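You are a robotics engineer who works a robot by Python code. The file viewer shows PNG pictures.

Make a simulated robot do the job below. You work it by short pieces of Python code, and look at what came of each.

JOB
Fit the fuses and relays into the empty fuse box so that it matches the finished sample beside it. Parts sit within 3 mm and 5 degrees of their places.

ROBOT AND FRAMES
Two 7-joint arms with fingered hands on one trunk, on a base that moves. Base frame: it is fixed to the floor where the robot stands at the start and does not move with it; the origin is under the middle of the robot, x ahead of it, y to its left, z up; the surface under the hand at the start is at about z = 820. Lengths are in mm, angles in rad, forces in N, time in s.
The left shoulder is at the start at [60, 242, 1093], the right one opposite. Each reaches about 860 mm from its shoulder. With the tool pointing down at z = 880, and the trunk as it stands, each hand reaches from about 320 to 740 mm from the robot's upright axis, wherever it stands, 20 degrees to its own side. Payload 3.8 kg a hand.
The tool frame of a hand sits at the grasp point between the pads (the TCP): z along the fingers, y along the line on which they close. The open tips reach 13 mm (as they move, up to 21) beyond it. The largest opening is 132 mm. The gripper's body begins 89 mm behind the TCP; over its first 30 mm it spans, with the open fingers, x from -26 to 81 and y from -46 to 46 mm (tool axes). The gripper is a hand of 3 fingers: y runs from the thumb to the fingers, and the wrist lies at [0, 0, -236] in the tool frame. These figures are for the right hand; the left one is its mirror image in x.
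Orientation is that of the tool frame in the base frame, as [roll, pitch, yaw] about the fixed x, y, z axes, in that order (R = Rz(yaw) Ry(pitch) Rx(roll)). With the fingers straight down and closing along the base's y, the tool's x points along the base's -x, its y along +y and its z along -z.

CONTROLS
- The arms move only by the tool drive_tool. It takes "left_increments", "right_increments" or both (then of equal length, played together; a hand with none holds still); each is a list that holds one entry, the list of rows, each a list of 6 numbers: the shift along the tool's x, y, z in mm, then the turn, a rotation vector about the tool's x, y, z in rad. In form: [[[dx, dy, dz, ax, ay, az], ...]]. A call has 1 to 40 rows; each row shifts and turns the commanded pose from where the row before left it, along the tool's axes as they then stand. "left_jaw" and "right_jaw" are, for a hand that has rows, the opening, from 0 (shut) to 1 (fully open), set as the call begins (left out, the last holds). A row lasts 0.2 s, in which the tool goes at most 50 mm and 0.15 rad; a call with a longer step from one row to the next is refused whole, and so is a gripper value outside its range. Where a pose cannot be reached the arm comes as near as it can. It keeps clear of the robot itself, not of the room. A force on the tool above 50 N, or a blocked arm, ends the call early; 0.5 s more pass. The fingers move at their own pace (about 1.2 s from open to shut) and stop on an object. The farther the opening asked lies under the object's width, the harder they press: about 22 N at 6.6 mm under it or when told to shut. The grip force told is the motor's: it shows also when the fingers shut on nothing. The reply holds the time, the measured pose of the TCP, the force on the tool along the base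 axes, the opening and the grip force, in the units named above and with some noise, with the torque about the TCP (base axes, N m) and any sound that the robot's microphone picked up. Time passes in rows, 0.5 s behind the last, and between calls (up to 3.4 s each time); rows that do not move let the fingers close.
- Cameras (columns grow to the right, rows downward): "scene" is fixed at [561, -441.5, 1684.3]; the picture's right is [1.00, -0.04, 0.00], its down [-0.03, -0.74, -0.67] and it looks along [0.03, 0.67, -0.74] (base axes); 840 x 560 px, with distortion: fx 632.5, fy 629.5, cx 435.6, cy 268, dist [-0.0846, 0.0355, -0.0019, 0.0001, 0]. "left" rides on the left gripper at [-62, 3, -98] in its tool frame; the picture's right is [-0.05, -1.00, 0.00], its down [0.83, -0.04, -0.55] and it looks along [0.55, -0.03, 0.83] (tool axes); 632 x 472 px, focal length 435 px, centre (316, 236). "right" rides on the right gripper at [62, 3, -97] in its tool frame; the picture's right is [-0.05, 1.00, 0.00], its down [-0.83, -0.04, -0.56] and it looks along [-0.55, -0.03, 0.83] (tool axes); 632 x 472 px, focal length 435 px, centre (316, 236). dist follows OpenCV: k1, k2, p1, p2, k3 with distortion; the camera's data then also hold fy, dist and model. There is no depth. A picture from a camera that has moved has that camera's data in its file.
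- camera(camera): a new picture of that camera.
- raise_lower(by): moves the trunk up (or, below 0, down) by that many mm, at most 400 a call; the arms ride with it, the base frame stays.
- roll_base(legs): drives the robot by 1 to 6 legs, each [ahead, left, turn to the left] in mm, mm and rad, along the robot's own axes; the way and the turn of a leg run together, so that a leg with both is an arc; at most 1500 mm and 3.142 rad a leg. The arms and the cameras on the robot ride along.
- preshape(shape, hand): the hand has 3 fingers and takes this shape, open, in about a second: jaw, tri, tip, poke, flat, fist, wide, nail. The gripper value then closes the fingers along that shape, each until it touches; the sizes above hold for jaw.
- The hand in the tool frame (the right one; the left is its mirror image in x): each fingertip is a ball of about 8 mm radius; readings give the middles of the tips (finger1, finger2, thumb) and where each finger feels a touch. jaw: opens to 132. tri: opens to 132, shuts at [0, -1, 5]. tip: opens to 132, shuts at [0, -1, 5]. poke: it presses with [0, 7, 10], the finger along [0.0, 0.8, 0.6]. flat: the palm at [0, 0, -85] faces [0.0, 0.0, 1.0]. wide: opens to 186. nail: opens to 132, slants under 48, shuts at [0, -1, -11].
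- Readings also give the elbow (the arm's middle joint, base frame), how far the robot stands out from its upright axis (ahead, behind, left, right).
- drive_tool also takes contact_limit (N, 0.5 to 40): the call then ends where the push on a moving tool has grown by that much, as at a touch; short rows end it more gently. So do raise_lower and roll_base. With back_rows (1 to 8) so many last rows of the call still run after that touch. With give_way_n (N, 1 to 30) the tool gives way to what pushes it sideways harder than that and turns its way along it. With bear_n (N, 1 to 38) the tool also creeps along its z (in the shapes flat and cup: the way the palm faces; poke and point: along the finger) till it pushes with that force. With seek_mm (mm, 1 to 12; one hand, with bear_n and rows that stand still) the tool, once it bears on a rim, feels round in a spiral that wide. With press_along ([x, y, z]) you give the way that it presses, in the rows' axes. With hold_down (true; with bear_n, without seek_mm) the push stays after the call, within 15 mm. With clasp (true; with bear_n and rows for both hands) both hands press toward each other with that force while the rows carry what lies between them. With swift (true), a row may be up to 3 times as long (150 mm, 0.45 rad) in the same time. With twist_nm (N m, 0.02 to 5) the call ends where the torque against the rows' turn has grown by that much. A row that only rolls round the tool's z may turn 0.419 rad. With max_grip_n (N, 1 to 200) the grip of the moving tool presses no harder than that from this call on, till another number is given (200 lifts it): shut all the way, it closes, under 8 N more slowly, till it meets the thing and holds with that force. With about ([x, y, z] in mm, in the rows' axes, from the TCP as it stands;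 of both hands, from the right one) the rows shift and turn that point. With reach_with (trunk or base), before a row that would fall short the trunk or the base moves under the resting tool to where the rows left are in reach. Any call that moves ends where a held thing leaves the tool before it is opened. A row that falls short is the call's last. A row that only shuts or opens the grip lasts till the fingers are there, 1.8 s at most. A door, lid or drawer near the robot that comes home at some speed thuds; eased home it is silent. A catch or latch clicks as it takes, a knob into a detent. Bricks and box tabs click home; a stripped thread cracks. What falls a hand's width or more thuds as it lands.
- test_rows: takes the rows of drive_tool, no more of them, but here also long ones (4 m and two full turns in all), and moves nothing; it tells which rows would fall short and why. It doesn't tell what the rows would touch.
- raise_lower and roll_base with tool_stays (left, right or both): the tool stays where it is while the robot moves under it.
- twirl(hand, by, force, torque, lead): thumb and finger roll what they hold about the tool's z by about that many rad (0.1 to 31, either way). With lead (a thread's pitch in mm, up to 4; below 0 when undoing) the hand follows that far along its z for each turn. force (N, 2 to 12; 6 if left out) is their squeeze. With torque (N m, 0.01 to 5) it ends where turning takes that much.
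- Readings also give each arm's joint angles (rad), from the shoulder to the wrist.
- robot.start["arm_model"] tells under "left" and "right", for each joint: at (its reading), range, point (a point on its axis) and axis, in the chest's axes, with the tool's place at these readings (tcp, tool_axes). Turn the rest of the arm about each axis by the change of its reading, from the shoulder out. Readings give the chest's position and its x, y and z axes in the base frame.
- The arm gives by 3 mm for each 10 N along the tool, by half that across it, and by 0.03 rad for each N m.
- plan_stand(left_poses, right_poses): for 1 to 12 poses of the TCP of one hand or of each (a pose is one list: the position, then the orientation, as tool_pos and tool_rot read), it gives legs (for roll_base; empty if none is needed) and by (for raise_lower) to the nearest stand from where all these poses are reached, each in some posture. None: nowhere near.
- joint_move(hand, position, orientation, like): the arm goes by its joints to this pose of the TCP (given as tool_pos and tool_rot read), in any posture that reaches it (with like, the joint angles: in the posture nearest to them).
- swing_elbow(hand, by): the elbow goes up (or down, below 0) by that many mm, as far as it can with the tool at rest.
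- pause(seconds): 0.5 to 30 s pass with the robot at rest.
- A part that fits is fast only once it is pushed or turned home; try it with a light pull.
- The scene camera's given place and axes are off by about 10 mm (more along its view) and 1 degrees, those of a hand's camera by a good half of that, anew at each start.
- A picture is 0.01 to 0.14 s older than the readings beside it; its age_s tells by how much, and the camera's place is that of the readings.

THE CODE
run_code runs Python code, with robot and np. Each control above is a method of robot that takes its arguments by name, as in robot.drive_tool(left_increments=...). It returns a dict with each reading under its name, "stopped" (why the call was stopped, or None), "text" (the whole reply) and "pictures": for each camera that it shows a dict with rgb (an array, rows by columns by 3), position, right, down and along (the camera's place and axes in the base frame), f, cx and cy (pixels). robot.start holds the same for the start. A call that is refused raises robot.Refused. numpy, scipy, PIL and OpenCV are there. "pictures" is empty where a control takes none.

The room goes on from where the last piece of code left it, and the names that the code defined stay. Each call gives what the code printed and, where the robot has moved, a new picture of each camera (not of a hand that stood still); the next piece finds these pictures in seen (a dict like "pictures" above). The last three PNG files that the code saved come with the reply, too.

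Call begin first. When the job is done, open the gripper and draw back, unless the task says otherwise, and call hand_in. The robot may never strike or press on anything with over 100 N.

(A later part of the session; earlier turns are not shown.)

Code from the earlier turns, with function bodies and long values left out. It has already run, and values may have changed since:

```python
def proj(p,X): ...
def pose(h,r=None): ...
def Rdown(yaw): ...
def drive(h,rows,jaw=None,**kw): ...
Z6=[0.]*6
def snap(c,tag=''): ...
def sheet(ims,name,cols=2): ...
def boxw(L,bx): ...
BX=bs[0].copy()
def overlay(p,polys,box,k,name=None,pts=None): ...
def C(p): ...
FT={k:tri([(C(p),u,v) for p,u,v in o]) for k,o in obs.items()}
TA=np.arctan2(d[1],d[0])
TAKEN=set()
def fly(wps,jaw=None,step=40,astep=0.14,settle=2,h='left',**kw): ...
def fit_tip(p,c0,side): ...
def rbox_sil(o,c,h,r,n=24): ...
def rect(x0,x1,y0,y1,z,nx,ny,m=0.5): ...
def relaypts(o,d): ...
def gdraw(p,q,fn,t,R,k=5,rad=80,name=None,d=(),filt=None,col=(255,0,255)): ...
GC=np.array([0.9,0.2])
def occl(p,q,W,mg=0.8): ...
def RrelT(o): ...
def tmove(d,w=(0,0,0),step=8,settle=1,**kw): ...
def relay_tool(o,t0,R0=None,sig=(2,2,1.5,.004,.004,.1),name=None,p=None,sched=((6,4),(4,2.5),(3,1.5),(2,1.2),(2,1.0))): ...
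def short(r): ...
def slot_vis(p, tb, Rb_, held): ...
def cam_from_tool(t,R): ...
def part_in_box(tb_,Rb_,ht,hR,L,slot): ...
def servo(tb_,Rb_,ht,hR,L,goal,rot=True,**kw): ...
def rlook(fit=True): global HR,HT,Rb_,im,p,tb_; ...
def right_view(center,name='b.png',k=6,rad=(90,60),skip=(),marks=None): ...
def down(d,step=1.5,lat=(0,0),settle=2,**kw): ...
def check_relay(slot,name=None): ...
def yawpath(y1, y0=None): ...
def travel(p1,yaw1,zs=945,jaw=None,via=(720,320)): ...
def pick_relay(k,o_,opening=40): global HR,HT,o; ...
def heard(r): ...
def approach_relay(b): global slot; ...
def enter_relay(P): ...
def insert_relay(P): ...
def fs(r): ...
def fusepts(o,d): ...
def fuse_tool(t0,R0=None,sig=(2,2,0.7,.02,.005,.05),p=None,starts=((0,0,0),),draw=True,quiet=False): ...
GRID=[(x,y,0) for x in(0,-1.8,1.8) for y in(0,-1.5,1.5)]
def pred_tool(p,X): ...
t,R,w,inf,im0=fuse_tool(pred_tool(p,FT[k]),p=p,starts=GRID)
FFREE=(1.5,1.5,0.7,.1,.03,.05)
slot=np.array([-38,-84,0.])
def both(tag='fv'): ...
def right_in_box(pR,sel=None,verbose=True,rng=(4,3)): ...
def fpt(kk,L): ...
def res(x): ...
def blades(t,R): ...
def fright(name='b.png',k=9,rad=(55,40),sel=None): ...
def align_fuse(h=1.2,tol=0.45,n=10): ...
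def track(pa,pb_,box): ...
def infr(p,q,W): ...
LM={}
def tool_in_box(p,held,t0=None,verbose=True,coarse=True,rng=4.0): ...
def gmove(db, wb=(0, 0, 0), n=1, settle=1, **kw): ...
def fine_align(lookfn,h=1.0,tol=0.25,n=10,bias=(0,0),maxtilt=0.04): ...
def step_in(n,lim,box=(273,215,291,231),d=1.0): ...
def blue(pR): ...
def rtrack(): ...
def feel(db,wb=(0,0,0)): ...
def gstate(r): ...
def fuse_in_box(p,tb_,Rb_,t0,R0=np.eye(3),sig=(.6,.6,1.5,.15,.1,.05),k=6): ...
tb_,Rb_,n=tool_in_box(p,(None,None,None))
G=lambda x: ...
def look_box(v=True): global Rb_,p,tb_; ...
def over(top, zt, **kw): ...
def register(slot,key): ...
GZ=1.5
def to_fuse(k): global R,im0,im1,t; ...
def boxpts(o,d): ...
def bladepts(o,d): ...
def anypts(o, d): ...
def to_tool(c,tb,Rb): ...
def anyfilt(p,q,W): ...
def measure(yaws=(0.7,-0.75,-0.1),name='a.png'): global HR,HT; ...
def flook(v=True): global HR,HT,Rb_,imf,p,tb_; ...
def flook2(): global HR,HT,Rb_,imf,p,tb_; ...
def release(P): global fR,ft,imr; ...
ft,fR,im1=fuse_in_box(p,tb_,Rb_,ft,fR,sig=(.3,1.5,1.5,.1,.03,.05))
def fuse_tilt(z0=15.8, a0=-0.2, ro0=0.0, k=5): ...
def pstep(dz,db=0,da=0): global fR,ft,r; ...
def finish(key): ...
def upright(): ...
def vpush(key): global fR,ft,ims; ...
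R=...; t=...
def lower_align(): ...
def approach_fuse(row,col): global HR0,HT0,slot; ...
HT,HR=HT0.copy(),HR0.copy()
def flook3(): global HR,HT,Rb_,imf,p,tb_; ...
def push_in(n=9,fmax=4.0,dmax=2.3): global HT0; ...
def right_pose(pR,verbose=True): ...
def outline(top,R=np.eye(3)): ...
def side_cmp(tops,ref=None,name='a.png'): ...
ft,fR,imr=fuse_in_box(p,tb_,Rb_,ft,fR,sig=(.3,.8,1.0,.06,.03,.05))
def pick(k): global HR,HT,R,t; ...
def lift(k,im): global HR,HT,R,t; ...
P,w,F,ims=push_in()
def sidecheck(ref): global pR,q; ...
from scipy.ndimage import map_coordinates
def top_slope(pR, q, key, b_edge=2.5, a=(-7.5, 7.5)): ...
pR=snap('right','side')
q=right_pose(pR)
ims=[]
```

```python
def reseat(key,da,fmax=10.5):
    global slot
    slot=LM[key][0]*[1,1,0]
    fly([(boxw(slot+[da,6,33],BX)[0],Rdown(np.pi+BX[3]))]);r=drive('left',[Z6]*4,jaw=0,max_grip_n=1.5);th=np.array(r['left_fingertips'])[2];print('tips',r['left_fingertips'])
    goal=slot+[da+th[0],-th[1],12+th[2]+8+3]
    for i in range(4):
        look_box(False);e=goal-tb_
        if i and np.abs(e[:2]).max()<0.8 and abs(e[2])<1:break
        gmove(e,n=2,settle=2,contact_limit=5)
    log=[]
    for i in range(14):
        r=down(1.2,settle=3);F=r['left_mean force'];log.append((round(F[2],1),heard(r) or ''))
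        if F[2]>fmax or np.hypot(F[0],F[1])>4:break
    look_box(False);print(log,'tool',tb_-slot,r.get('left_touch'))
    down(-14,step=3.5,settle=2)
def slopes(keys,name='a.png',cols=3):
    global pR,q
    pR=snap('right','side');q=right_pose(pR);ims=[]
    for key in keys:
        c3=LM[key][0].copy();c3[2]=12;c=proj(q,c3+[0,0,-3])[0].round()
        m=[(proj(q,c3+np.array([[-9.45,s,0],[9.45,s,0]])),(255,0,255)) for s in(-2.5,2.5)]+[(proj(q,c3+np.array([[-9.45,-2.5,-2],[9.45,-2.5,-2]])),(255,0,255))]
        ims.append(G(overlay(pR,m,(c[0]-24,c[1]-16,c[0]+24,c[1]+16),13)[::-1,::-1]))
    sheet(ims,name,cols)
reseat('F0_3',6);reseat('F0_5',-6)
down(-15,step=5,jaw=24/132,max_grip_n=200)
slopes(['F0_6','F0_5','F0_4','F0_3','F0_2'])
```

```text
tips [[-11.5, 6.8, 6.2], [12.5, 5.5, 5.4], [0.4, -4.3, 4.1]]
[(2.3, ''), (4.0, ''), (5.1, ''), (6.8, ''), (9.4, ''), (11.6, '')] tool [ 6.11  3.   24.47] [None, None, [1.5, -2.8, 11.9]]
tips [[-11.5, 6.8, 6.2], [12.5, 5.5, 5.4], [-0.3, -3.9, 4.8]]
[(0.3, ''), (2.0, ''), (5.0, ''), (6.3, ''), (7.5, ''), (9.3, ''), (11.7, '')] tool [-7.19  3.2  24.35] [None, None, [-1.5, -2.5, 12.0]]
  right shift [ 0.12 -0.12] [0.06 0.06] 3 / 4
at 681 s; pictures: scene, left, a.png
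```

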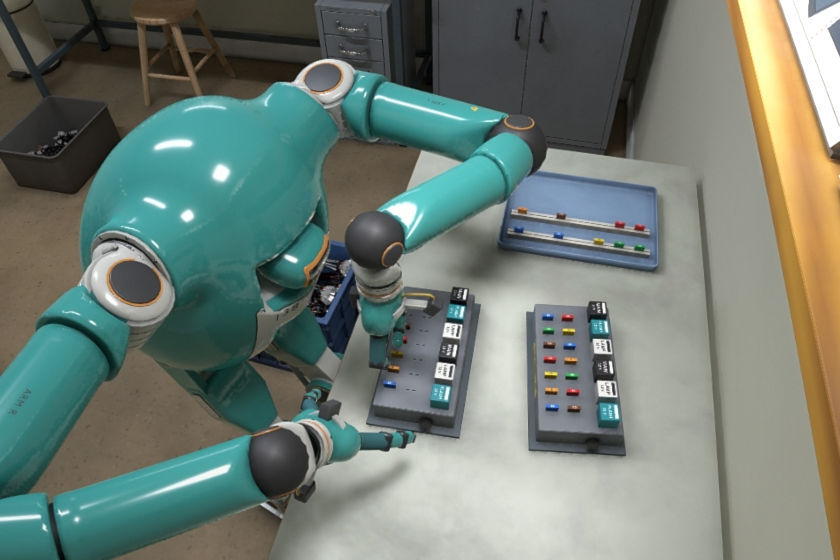

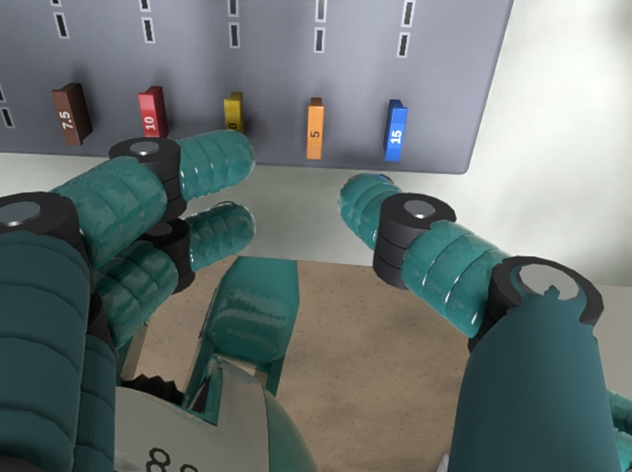

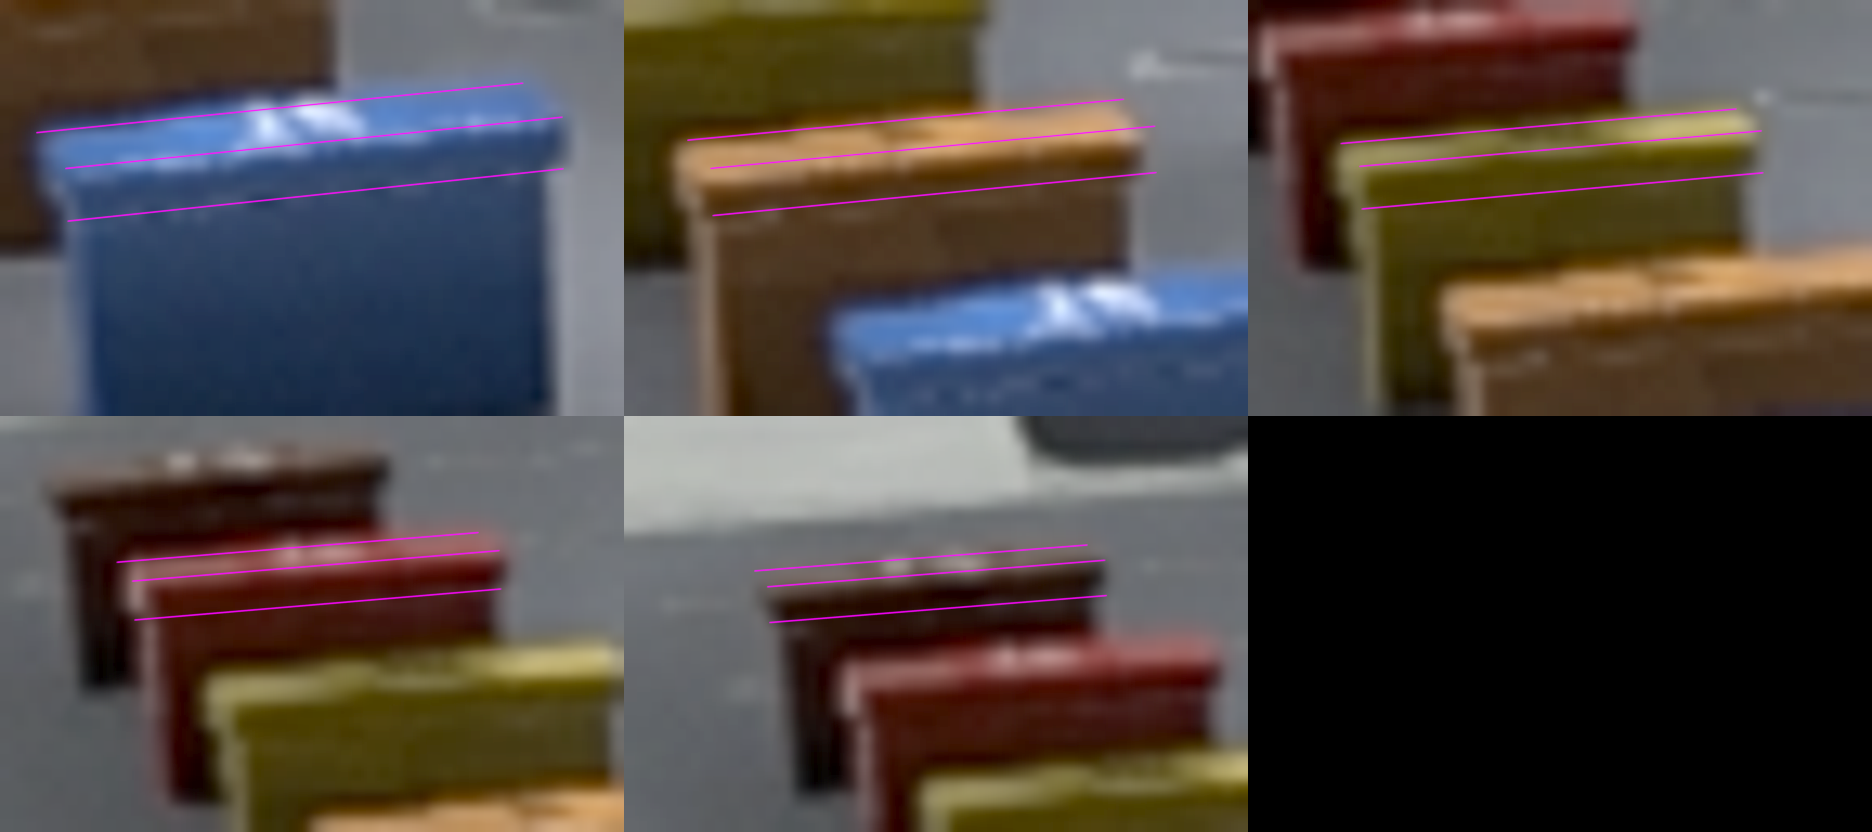

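```python
print({k:v.round(0) for k,v in FT.items() if k not in TAKEN})
pick('g6');measure()
```

```text
{'g7': array([969., 341., 848.]), 'g6': array([932., 350., 848.]), 'y5': array([895., 360., 848.]), 'b3': array([822., 378., 848.]), 'b1': array([749., 398., 848.]), 'r7': array([982., 394., 848.]), 'r6': array([946., 404., 848.]), 'n3': array([836., 431., 848.]), 'o1': array([762., 451., 848.])}
  fuse in tool [ 3.19  2.19 28.  ] rot mrad [-9. -4. -4.] q 0.81 124 tip [ 3.11  2.35 46.5 ] sd [0.28 0.07 0.55] [10.  5.  7.]
  fuse in tool [ 0.96  0.03 11.28] rot mrad [-9. -4. -8.] q 0.64 98 tip [ 0.88  0.2  29.78] sd [0.27 0.05 0.51] [10.  5.  6.]
  fuse in tool [0.15 0.33 1.61] rot mrad [ -6.  -2. -11.] q 0.59 103 tip [ 0.11  0.45 20.11] sd [0.26 0.05 0.48] [8. 5. 6.]
  fuse in tool [0.04 0.16 1.72] rot mrad [-12.  -2.  -7.] q 0.66 98 tip [ 0.    0.38 20.22] sd [0.27 0.04 0.49] [9. 5. 6.]
  fuse in tool [ 0.94 -0.2   1.4 ] rot mrad [ -4.  -4. -11.] q 0.58 98 tip [ 0.87 -0.12 19.9 ] sd [0.26 0.05 0.48] [10.  5.  6.]
[[-9.7, 3.0, 2.4], [10.4, 3.0, 5.2], [0.3, -2.1, 2.5]] 5.1
  fuse in tool [1.76 0.95 1.25] rot mrad [ 95.  -9. -45.] q 0.56 103 tip [ 1.55 -0.81 19.67] sd [0.35 0.06 0.61] [12. 15. 10.]
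[[-9.4, 3.2, 3.4], [9.6, 1.7, 2.8], [0.4, -1.4, 3.0]] 4.9
  fuse in tool [1.78 0.89 1.1 ] rot mrad [ 76.   3. -54.] q 0.52 102 tip [ 1.8  -0.52 19.55] sd [0.33 0.1  0.58] [10. 14.  9.]
  tool in box [-42.59 -72.95  53.97] vs read [ 0.53 -0.53 -0.01] drot [ 0.7  2.1 -1.4] slots 3 / 4 edges 172 0.14
  right shift [0.06 0.25] [0.14 0.05] 4 / 4
  tool in box [-48.13 -73.08  55.34] vs read [ 0.14 -0.92  0.35] drot [-1.2 -0.7  1.3] slots 6 / 6 edges 72 0.23
  right shift [0. 0.] [0. 0.] 3 / 4
  tool in box [-46.24 -71.95  54.41] vs read [ 0.39 -0.45  0.31] drot [ 0.1 -0.2  1.6] slots 4 / 4 edges 264 0.26
  right shift [0.12 0.  ] [0.06 0.  ] 3 / 4
  fuse in tool [1.76 0.61 1.21] rot mrad [ 66.  -1. -34.] q 0.49 98 tip [ 1.72 -0.6  19.67] sd [0.26 0.09 0.43] [13.  8. 11.]
  MEASURED [ 0.8   0.48 -0.37] [ 61. -15. -21.] tip [ 0.52 -0.64 18.1 ] q 0.48 145
at 700 s; pictures: scene, left, b.png, a.png
```

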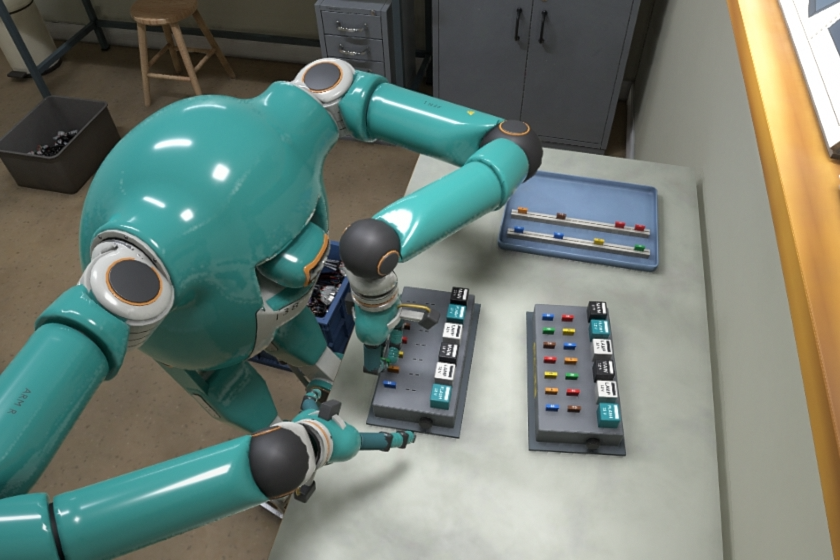

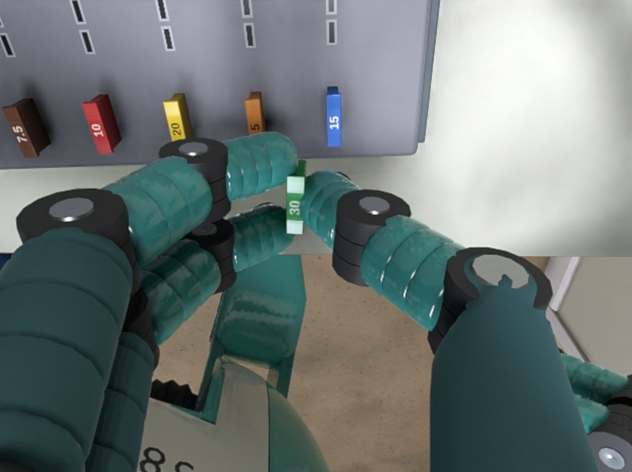

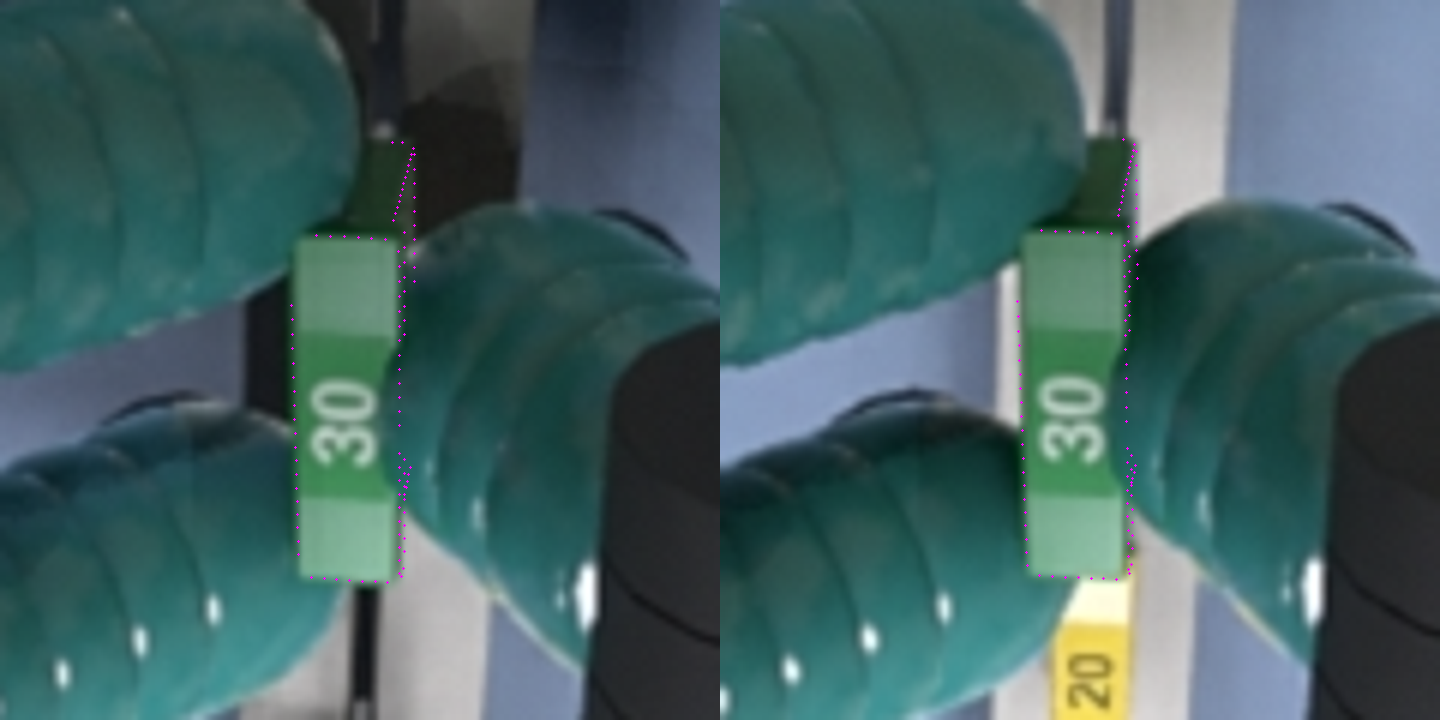

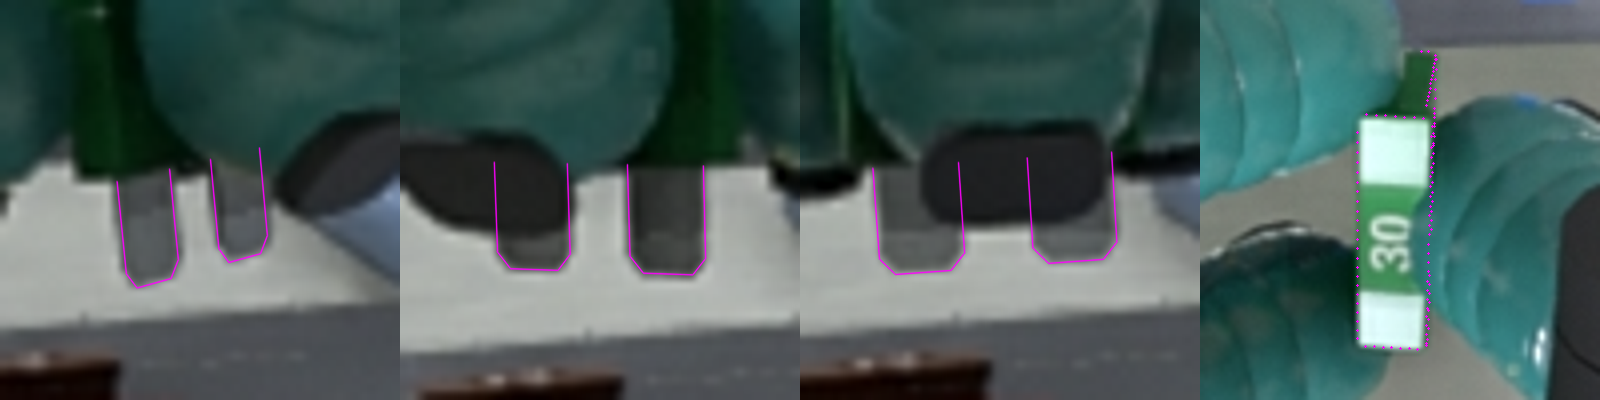

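```python
P=approach_fuse(0,1)
assert np.abs(P-slot)[:2].max()<0.6
P,w,F,ims=push_in()
sheet(ims[-3:],'b.png',3);sidecheck('F0_2')
```

```text
tool in box [-37.8   56.49  36.58] vs read [-0.31 -0.4   0.53] drot [-0.   1.6  0.7] slots 10 / 10 edges 182 0.26
  TIP [-0.61  0.93 18.48] rot [  0.  -2. -12.] | hand drift [ 0.07 -0.05  0.  ] [-3. -2.  5.] q 0.4 slots 10 e 0.26
  tool in box [-37.79  56.51  36.58] vs read [-0.3  -0.39  0.52] drot [-0.3  1.9  0.8] slots 10 / 10 edges 182 0.22
  TIP [-0.63  0.95 18.48] rot [  0.  -2. -11.] | hand drift [ 0.09 -0.05  0.  ] [-3. -2.  5.] q 0.4 slots 10 e 0.22
  tool in box [-37.45  55.46  24.9 ] vs read [-0.34 -0.57 -0.02] drot [ 0.3  1.5 -0.6] slots 10 / 10 edges 158 0.28
  TIP [-0.33  0.    6.81] rot [ 5. -0. -6.] | hand drift [ 0.11 -0.03  0.  ] [-4. -1. -1.] q 0.49 slots 10 e 0.28
  TIP [ 1.14 -0.89  3.58] rot [-2. -1. -6.] | hand drift [ 0.1  -0.02  0.  ] [ 2. -2.  0.] q 0.48 slots 10 e 0.23
  TIP [-0.05  0.02  2.15] rot [ 6. -1. -3.] | hand drift [ 0.13 -0.01  0.  ] [-6. -1. -3.] q 0.52 slots 9 e 0.22
  TIP [ 0.09 -0.01  1.  ] rot [ 3. -2. -3.] | hand drift [0.13 0.   0.  ] [-3. -1. -3.] q 0.5 slots 9 e 0.27
  TIP [-0.11 -0.05  1.96] rot [ 6. -2. -4.] | hand drift [ 0.12 -0.01  0.  ] [-6. -1. -3.] q 0.51 slots 9 e 0.27
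  TOP [-0.1 -0.1 19.4] TIP [0.1 0.2 0.9] rot [15. -9. -2.] | drift [0.  0.  0.1] q 0.52 tool [ 0.8 -0.6 19. ] F [-0.2 -0.2 -0.4] [] 
  TOP [-0.   0.  18.9] TIP [0.1 0.2 0.4] rot [ 8. -6. 11.] | drift [ 0.   0.1 -0.2] q 0.5 tool [ 0.9 -0.5 18.3] F [0.1 0.2 0.6] [] 
  TOP [ 0.1 -0.6 17.6] TIP [ 0.2 -0.5 -0.9] rot [ 7. -9. 13.] | drift [ 0.   0.1 -0.4] q 0.55 tool [ 1.  -1.2 16.9] F [-0.1  1.4  1.9] [] 
  TOP [ 0.  -0.8 17.3] TIP [ 0.2 -0.6 -1.2] rot [ 15. -11.   7.] | drift [ 0.  -0.3 -0.3] q 0.5 tool [ 0.9 -1.  16.6] F [0.1 0.7 2.6] [] 
  TOP [ 0.  -1.1 16.7] TIP [ 0.1 -1.  -1.8] rot [ 9. -2.  9.] | drift [ 0.  -0.5 -0.6] q 0.55 tool [ 0.9 -1.1 15.7] F [0.4 0.3 3.9] [] 
  TOP [-0.2 -0.1 16.8] TIP [ 0.1 -0.2 -1.7] rot [ -7. -14.   0.] | drift [ 0.  -0.1 -1.8] q 0.46 tool [ 0.7 -0.3 14.6] F [0.3 0.3 3.7] [] 
  right shift [-0.25 -0.25] [0.1  0.06] 3 / 4
at 710 s; pictures: scene, left, b.png, a.png
```

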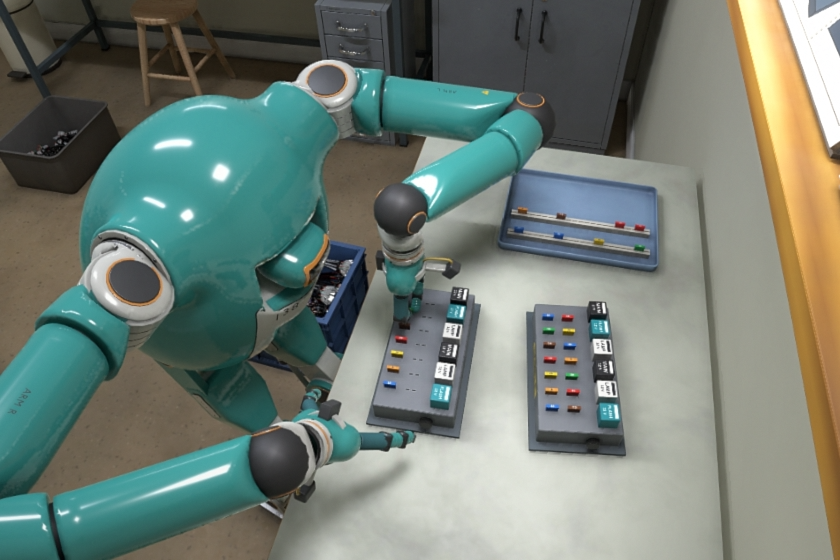

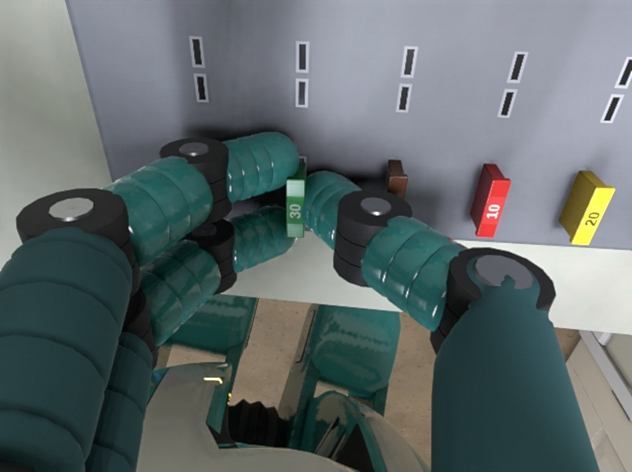

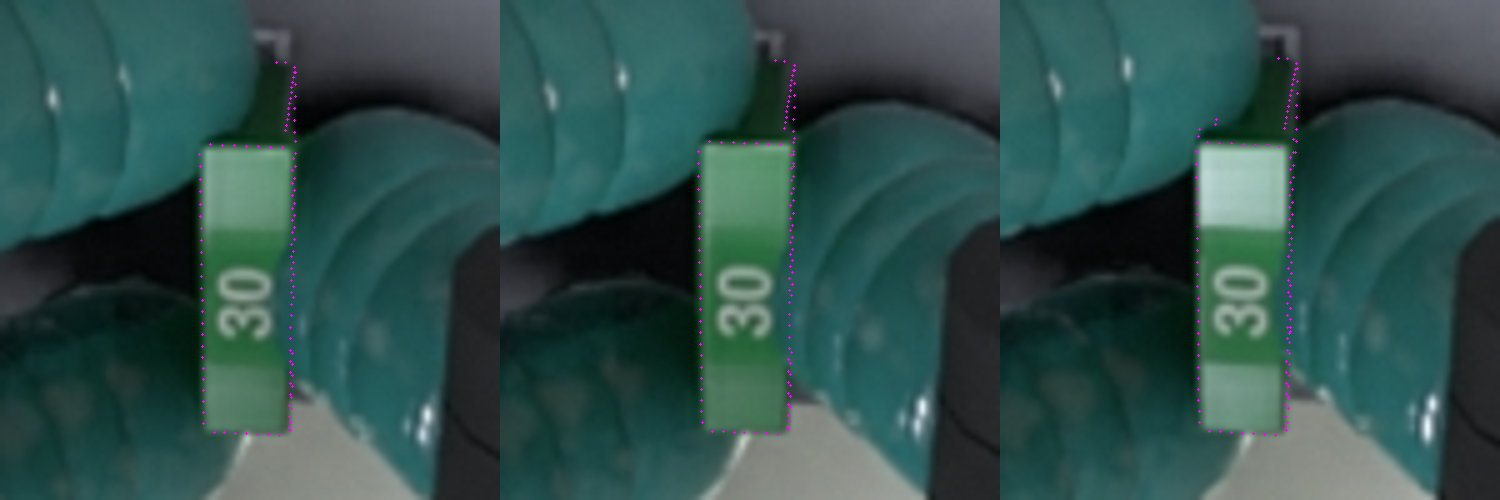

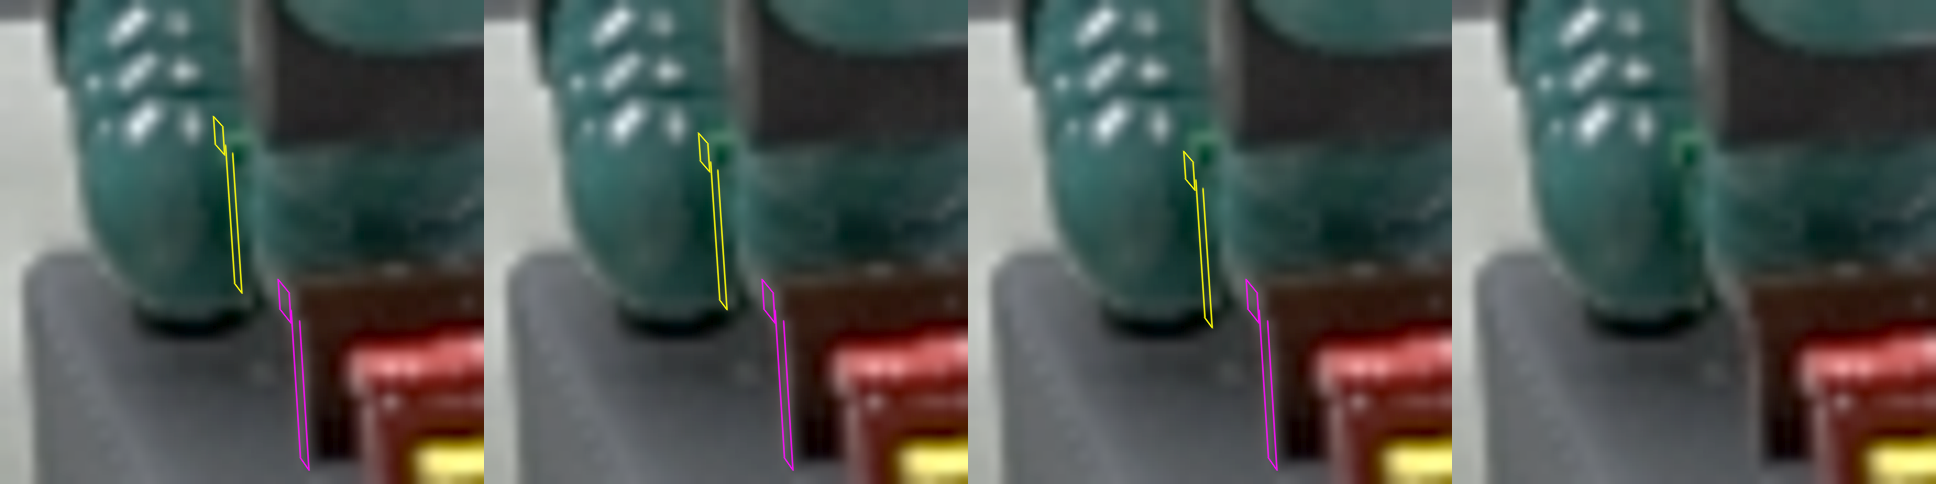

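```python
release(P);assert abs((ft-slot)[1])<2 and 14.5<ft[2]<18
vpush('F0_1');slopes(['F0_2','F0_1'],cols=2)
```

```text
t 711.5 pos [533.7, 186.2, 881.8] F [-0.4, 0.1, 0.7] T [-0.02, 0.0, 0.0] w 9.6 g 0.2  []
   t 712.8 pos [534.8, 185.1, 899.9] F [0.16, -0.11, 0.3] T [-0.02, 0.02, 0.03] w 10.5 g 0.0  []
  tool in box [-37.31  56.04  33.06] vs read [-0.44 -0.75  0.21] drot [-1.2  0.9  0.1] slots 10 / 12 edges 171 0.33
  fuse top - slot [-0.31  1.78 16.62] rot [-163.  -33.    7.] q 0.51 155 sd [0.25 0.07 0.51]
  V offset [0.69 0.23 0.69] tips y [ 4.4  4.4 -7.1]
  F [-0.3  0.6  5.4] tool [ 1.7  1.1 29.6] lean 2.0 tool touch [True, True, False] []
  F [-0.   0.9  6.8] tool [ 1.7 -0.  29.2] lean 0.9 tool touch [True, True, False] []
  F [-0.1  0.7  8.3] tool [ 1.6 -0.2 28.5] lean 0.7 tool touch [True, True, False] []
  F [0.5 1.2 8.8] tool [ 1.5 -0.4 27. ] lean 0.5 tool touch [True, True, False] []
  F [0.1 1.1 7. ] tool [ 1.5 -0.4 25.7] lean 0.5 tool touch [True, True, False] ['heard: snap']
  F [-0.   1.3  8.7] tool [ 1.5 -0.3 24.9] lean 0.6 tool touch [True, True, False] []
  F [ 0.3  1.9 10.2] tool [ 1.5 -0.3 24.8] lean 0.6 tool touch [True, True, False] []
  F [ 0.5  1.9 12.3] tool [ 1.5 -1.  24.4] lean -0.1 tool touch [True, True, False] []
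  tool in box [-36.99  54.43  46.15] vs read [-0.1  -0.42  0.11] drot [-1.2  1.3  0.2] slots 10 / 13 edges 246 0.21
  fuse top - slot [-0.27 -0.06 11.38] rot [ 7. -5.  1.] q 0.71 124 sd [0.24 0.06 0.56]
  right shift [-0.12 -0.25] [0.1  0.06] 3 / 4
at 726 s; pictures: scene, left, b.png, a.png
```

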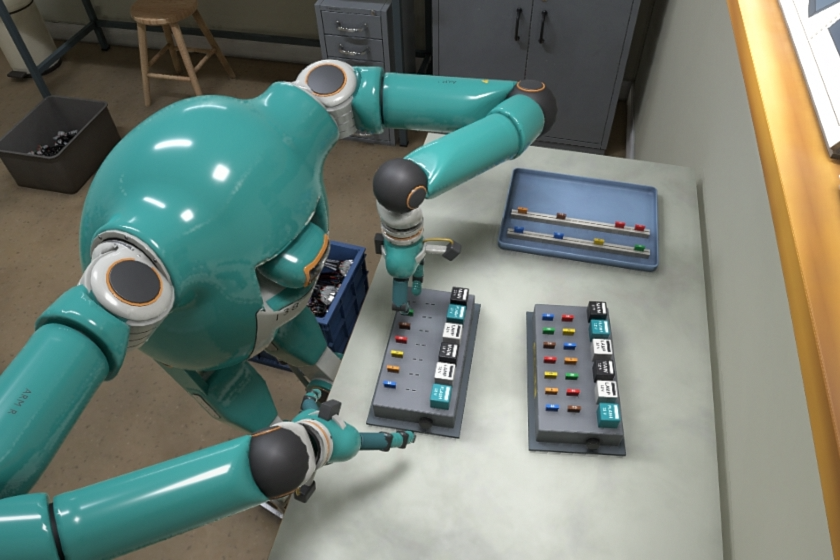

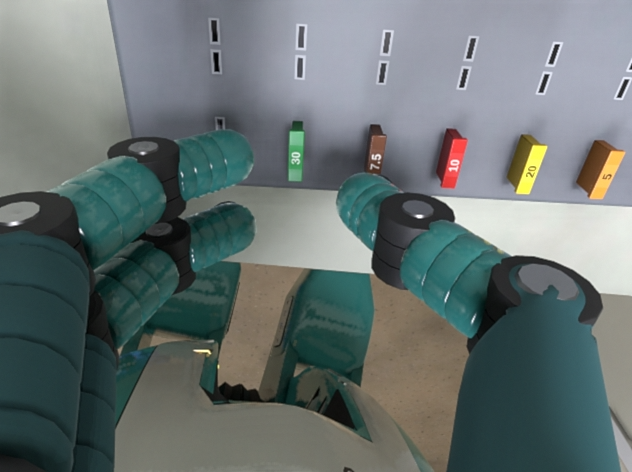

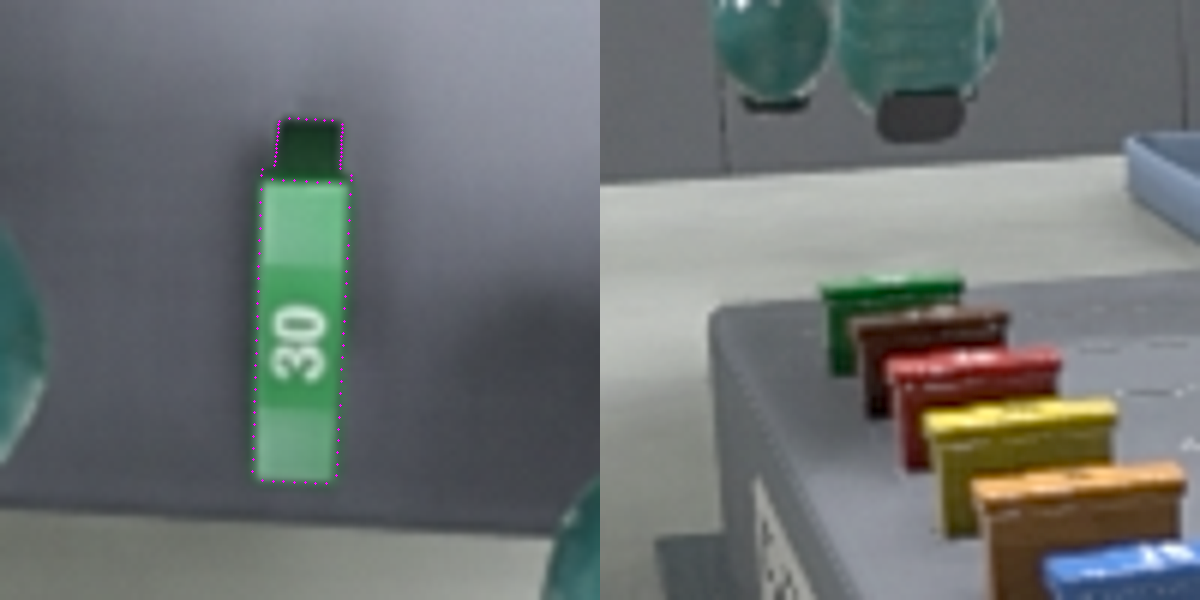

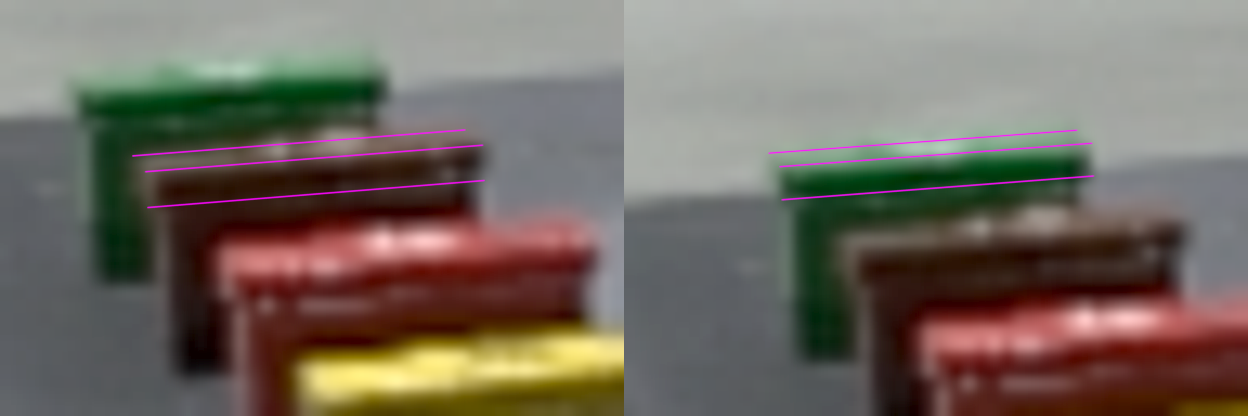

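```python
pick('b3');measure()
```

```text
fuse in tool [ 0.36 -1.38 30.14] rot mrad [-3.  3.  7.] q 0.67 96 tip [ 0.42 -1.31 48.64] sd [0.24 0.05 0.54] [11.  5.  7.]
  fuse in tool [ 1.3   0.73 10.31] rot mrad [ 0.  3. 13.] q 0.69 98 tip [ 1.36  0.73 28.81] sd [0.26 0.05 0.51] [10.  5.  7.]
  fuse in tool [ 1.74 -0.3   4.83] rot mrad [1. 3. 1.] q 0.6 98 tip [ 1.79 -0.31 23.33] sd [0.26 0.05 0.48] [10.  5.  6.]
Traceback (most recent call last):
  File "code134", line 1, in <module>
    pick('b3');measure()
    ~~~~^^^^^^
  File "code126", line 3, in pick
    to_fuse(k)
    ~~~~~~~^^^
  File "code93", line 13, in to_fuse
    assert inf['q']>0.45 and np.abs(e).max()<3.2
           ^^^^^^^^^^^^^^^^^^^^^^^^^^^^^^^^^^^^^
AssertionError
at 731 s; pictures: scene, left
```

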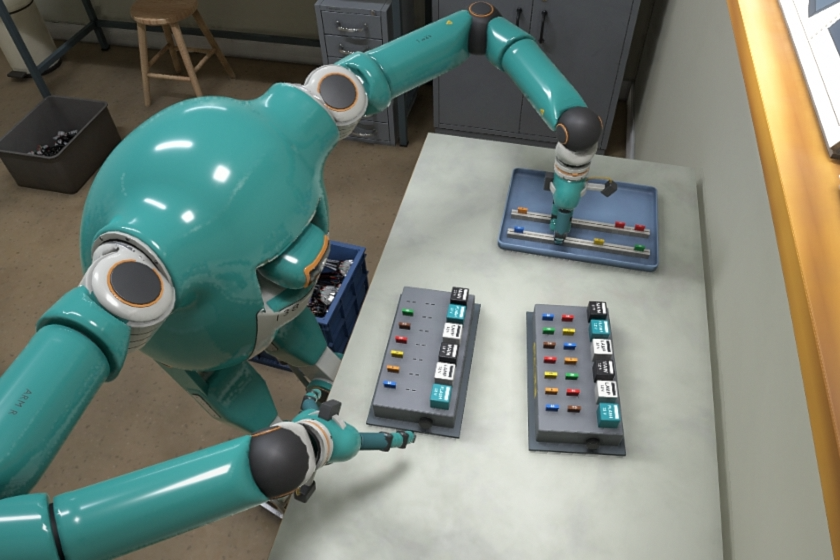

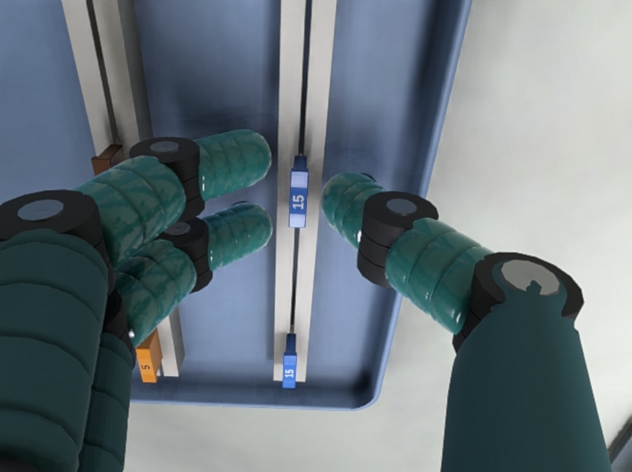

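```python
print(GZ, pose('left')[0], FT['b3'])
def centre(k):
    global t,R,im1
    tgt=np.array([GC[0],GC[1],GZ]);TS=(2,2,0.6,.015,.005,.01)
    for i in range(9):
        p=snap('left','fu');t,R,w,inf,im1=fuse_tool(np.r_[GC,pred_tool(p,FT[k])[2]],sig=TS,p=p,starts=GRID);e=t-tgt
        assert inf['q']>0.45 and np.abs(e[:2]).max()<3.2 and abs(e[2])<5
        if abs(e[0])<0.55 and abs(e[1])<0.6 and abs(e[2])<0.7:return
        r=tmove(e*0.75,**(dict(contact_limit=4) if e[2]>2 else {}));assert not r['stopped']
    assert np.abs(e).max()<1.1
def to_fuse(k):
    global t,R,im0,im1
    travel(FT[k]+[0,0,28],np.pi+TA,jaw=14/132,zs=925,via=(700,320))
    tgt=np.array([GC[0],GC[1],GZ]);TS=(2,2,0.6,.015,.005,.01)
    p=snap('left','fu');t,R,w,inf,im0=fuse_tool(pred_tool(p,FT[k]),sig=TS,p=p,starts=GRID);assert inf['q']>0.45
    tmove(t-tgt-[0,0,11],w if np.abs(w).max()>0.012 else (0,0,0));p=snap('left','fu')
    t,R,w,inf,im1=fuse_tool(np.r_[GC,pred_tool(p,FT[k])[2]],sig=TS,p=p,starts=GRID);assert inf['q']>0.45 and np.abs(t-tgt)[:2].max()<2.8
    r=tmove(t-tgt,step=4,contact_limit=4);assert not r['stopped'],r['stopped']
    centre(k)
def grip(k):
    global t,R
    r=drive('left',[Z6]*5,jaw=0,max_grip_n=5);tc=r.get('left_touch');print(tc,r['left_grasp_force'])
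    t,R,w,inf,im=fuse_tool(t,R,FFREE,starts=GRID);sheet([im1,im],'b.png')
    assert tc and all(x is not None for x in tc) and abs(w[2])<0.1 and inf['q']>0.35 and abs(t[0]-GC[0])<1.5
    lift(k,im)
def pick(k):to_fuse(k);grip(k)
centre('b3');grip('b3');measure()
```

```text
1.5 [822.2 378.5 853.8] [821.9  378.24 848.5 ]
  fuse in tool [ 1.78 -0.13  4.89] rot mrad [ 5.  3. 14.] q 0.61 98 tip [ 1.83 -0.23 23.39] sd [0.26 0.05 0.48] [10.  5.  6.]
  fuse in tool [0.26 0.23 0.69] rot mrad [ 2.  3. -0.] q 0.6 103 tip [ 0.31  0.19 19.19] sd [0.25 0.05 0.5 ] [8. 5. 6.]
  fuse in tool [0.36 0.18 0.8 ] rot mrad [ 0.  3. -0.] q 0.58 98 tip [ 0.41  0.18 19.3 ] sd [0.26 0.05 0.5 ] [10.  5.  6.]
[[-9.5, 3.0, 4.4], [11.5, 3.7, 6.8], [0.2, -2.9, 2.1]] 4.8
  fuse in tool [0.97 0.79 0.83] rot mrad [ 89. -18.  20.] q 0.58 101 tip [ 0.65 -0.85 19.25] sd [0.3  0.06 0.54] [11. 13.  9.]
[[-10.1, 2.1, 3.3], [9.2, 2.3, 3.5], [0.5, -2.8, 2.2]] 4.9
  fuse in tool [0.96 0.46 0.63] rot mrad [ 66. -12.   5.] q 0.67 101 tip [ 0.73 -0.76 19.08] sd [0.28 0.07 0.49] [11. 11.  8.]
  tool in box [-47.12 -70.79  52.88] vs read [ 0.84 -1.29 -0.92] drot [ 0.6  1.8 -3. ] slots 3 / 3 edges 180 0.12
  right shift [0.06 0.12] [0.06 0.05] 4 / 4
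  tool in box [-46.35 -73.3   55.46] vs read [ 0.31 -0.55  0.04] drot [-1.2 -1.2  0.4] slots 5 / 6 edges 72 0.27
  right shift [0. 0.] [0. 0.] 3 / 4
  tool in box [-44.81 -72.96  54.53] vs read [ 0.05 -0.63 -0.47] drot [-1.1 -1.   1.5] slots 4 / 6 edges 255 0.31
  right shift [0.12 0.  ] [0.06 0.  ] 3 / 4
  fuse in tool [0.72 0.27 0.49] rot mrad [ 42. -10.  45.] q 0.62 102 tip [ 0.55 -0.52 18.98] sd [0.24 0.07 0.41] [11.  8. 10.]
  MEASURED [ 0.14  0.24 -0.44] [58.  3. 27.] tip [ 0.21 -0.83 18.03] q 0.53 139
at 745 s; pictures: scene, left, b.png, a.png
```

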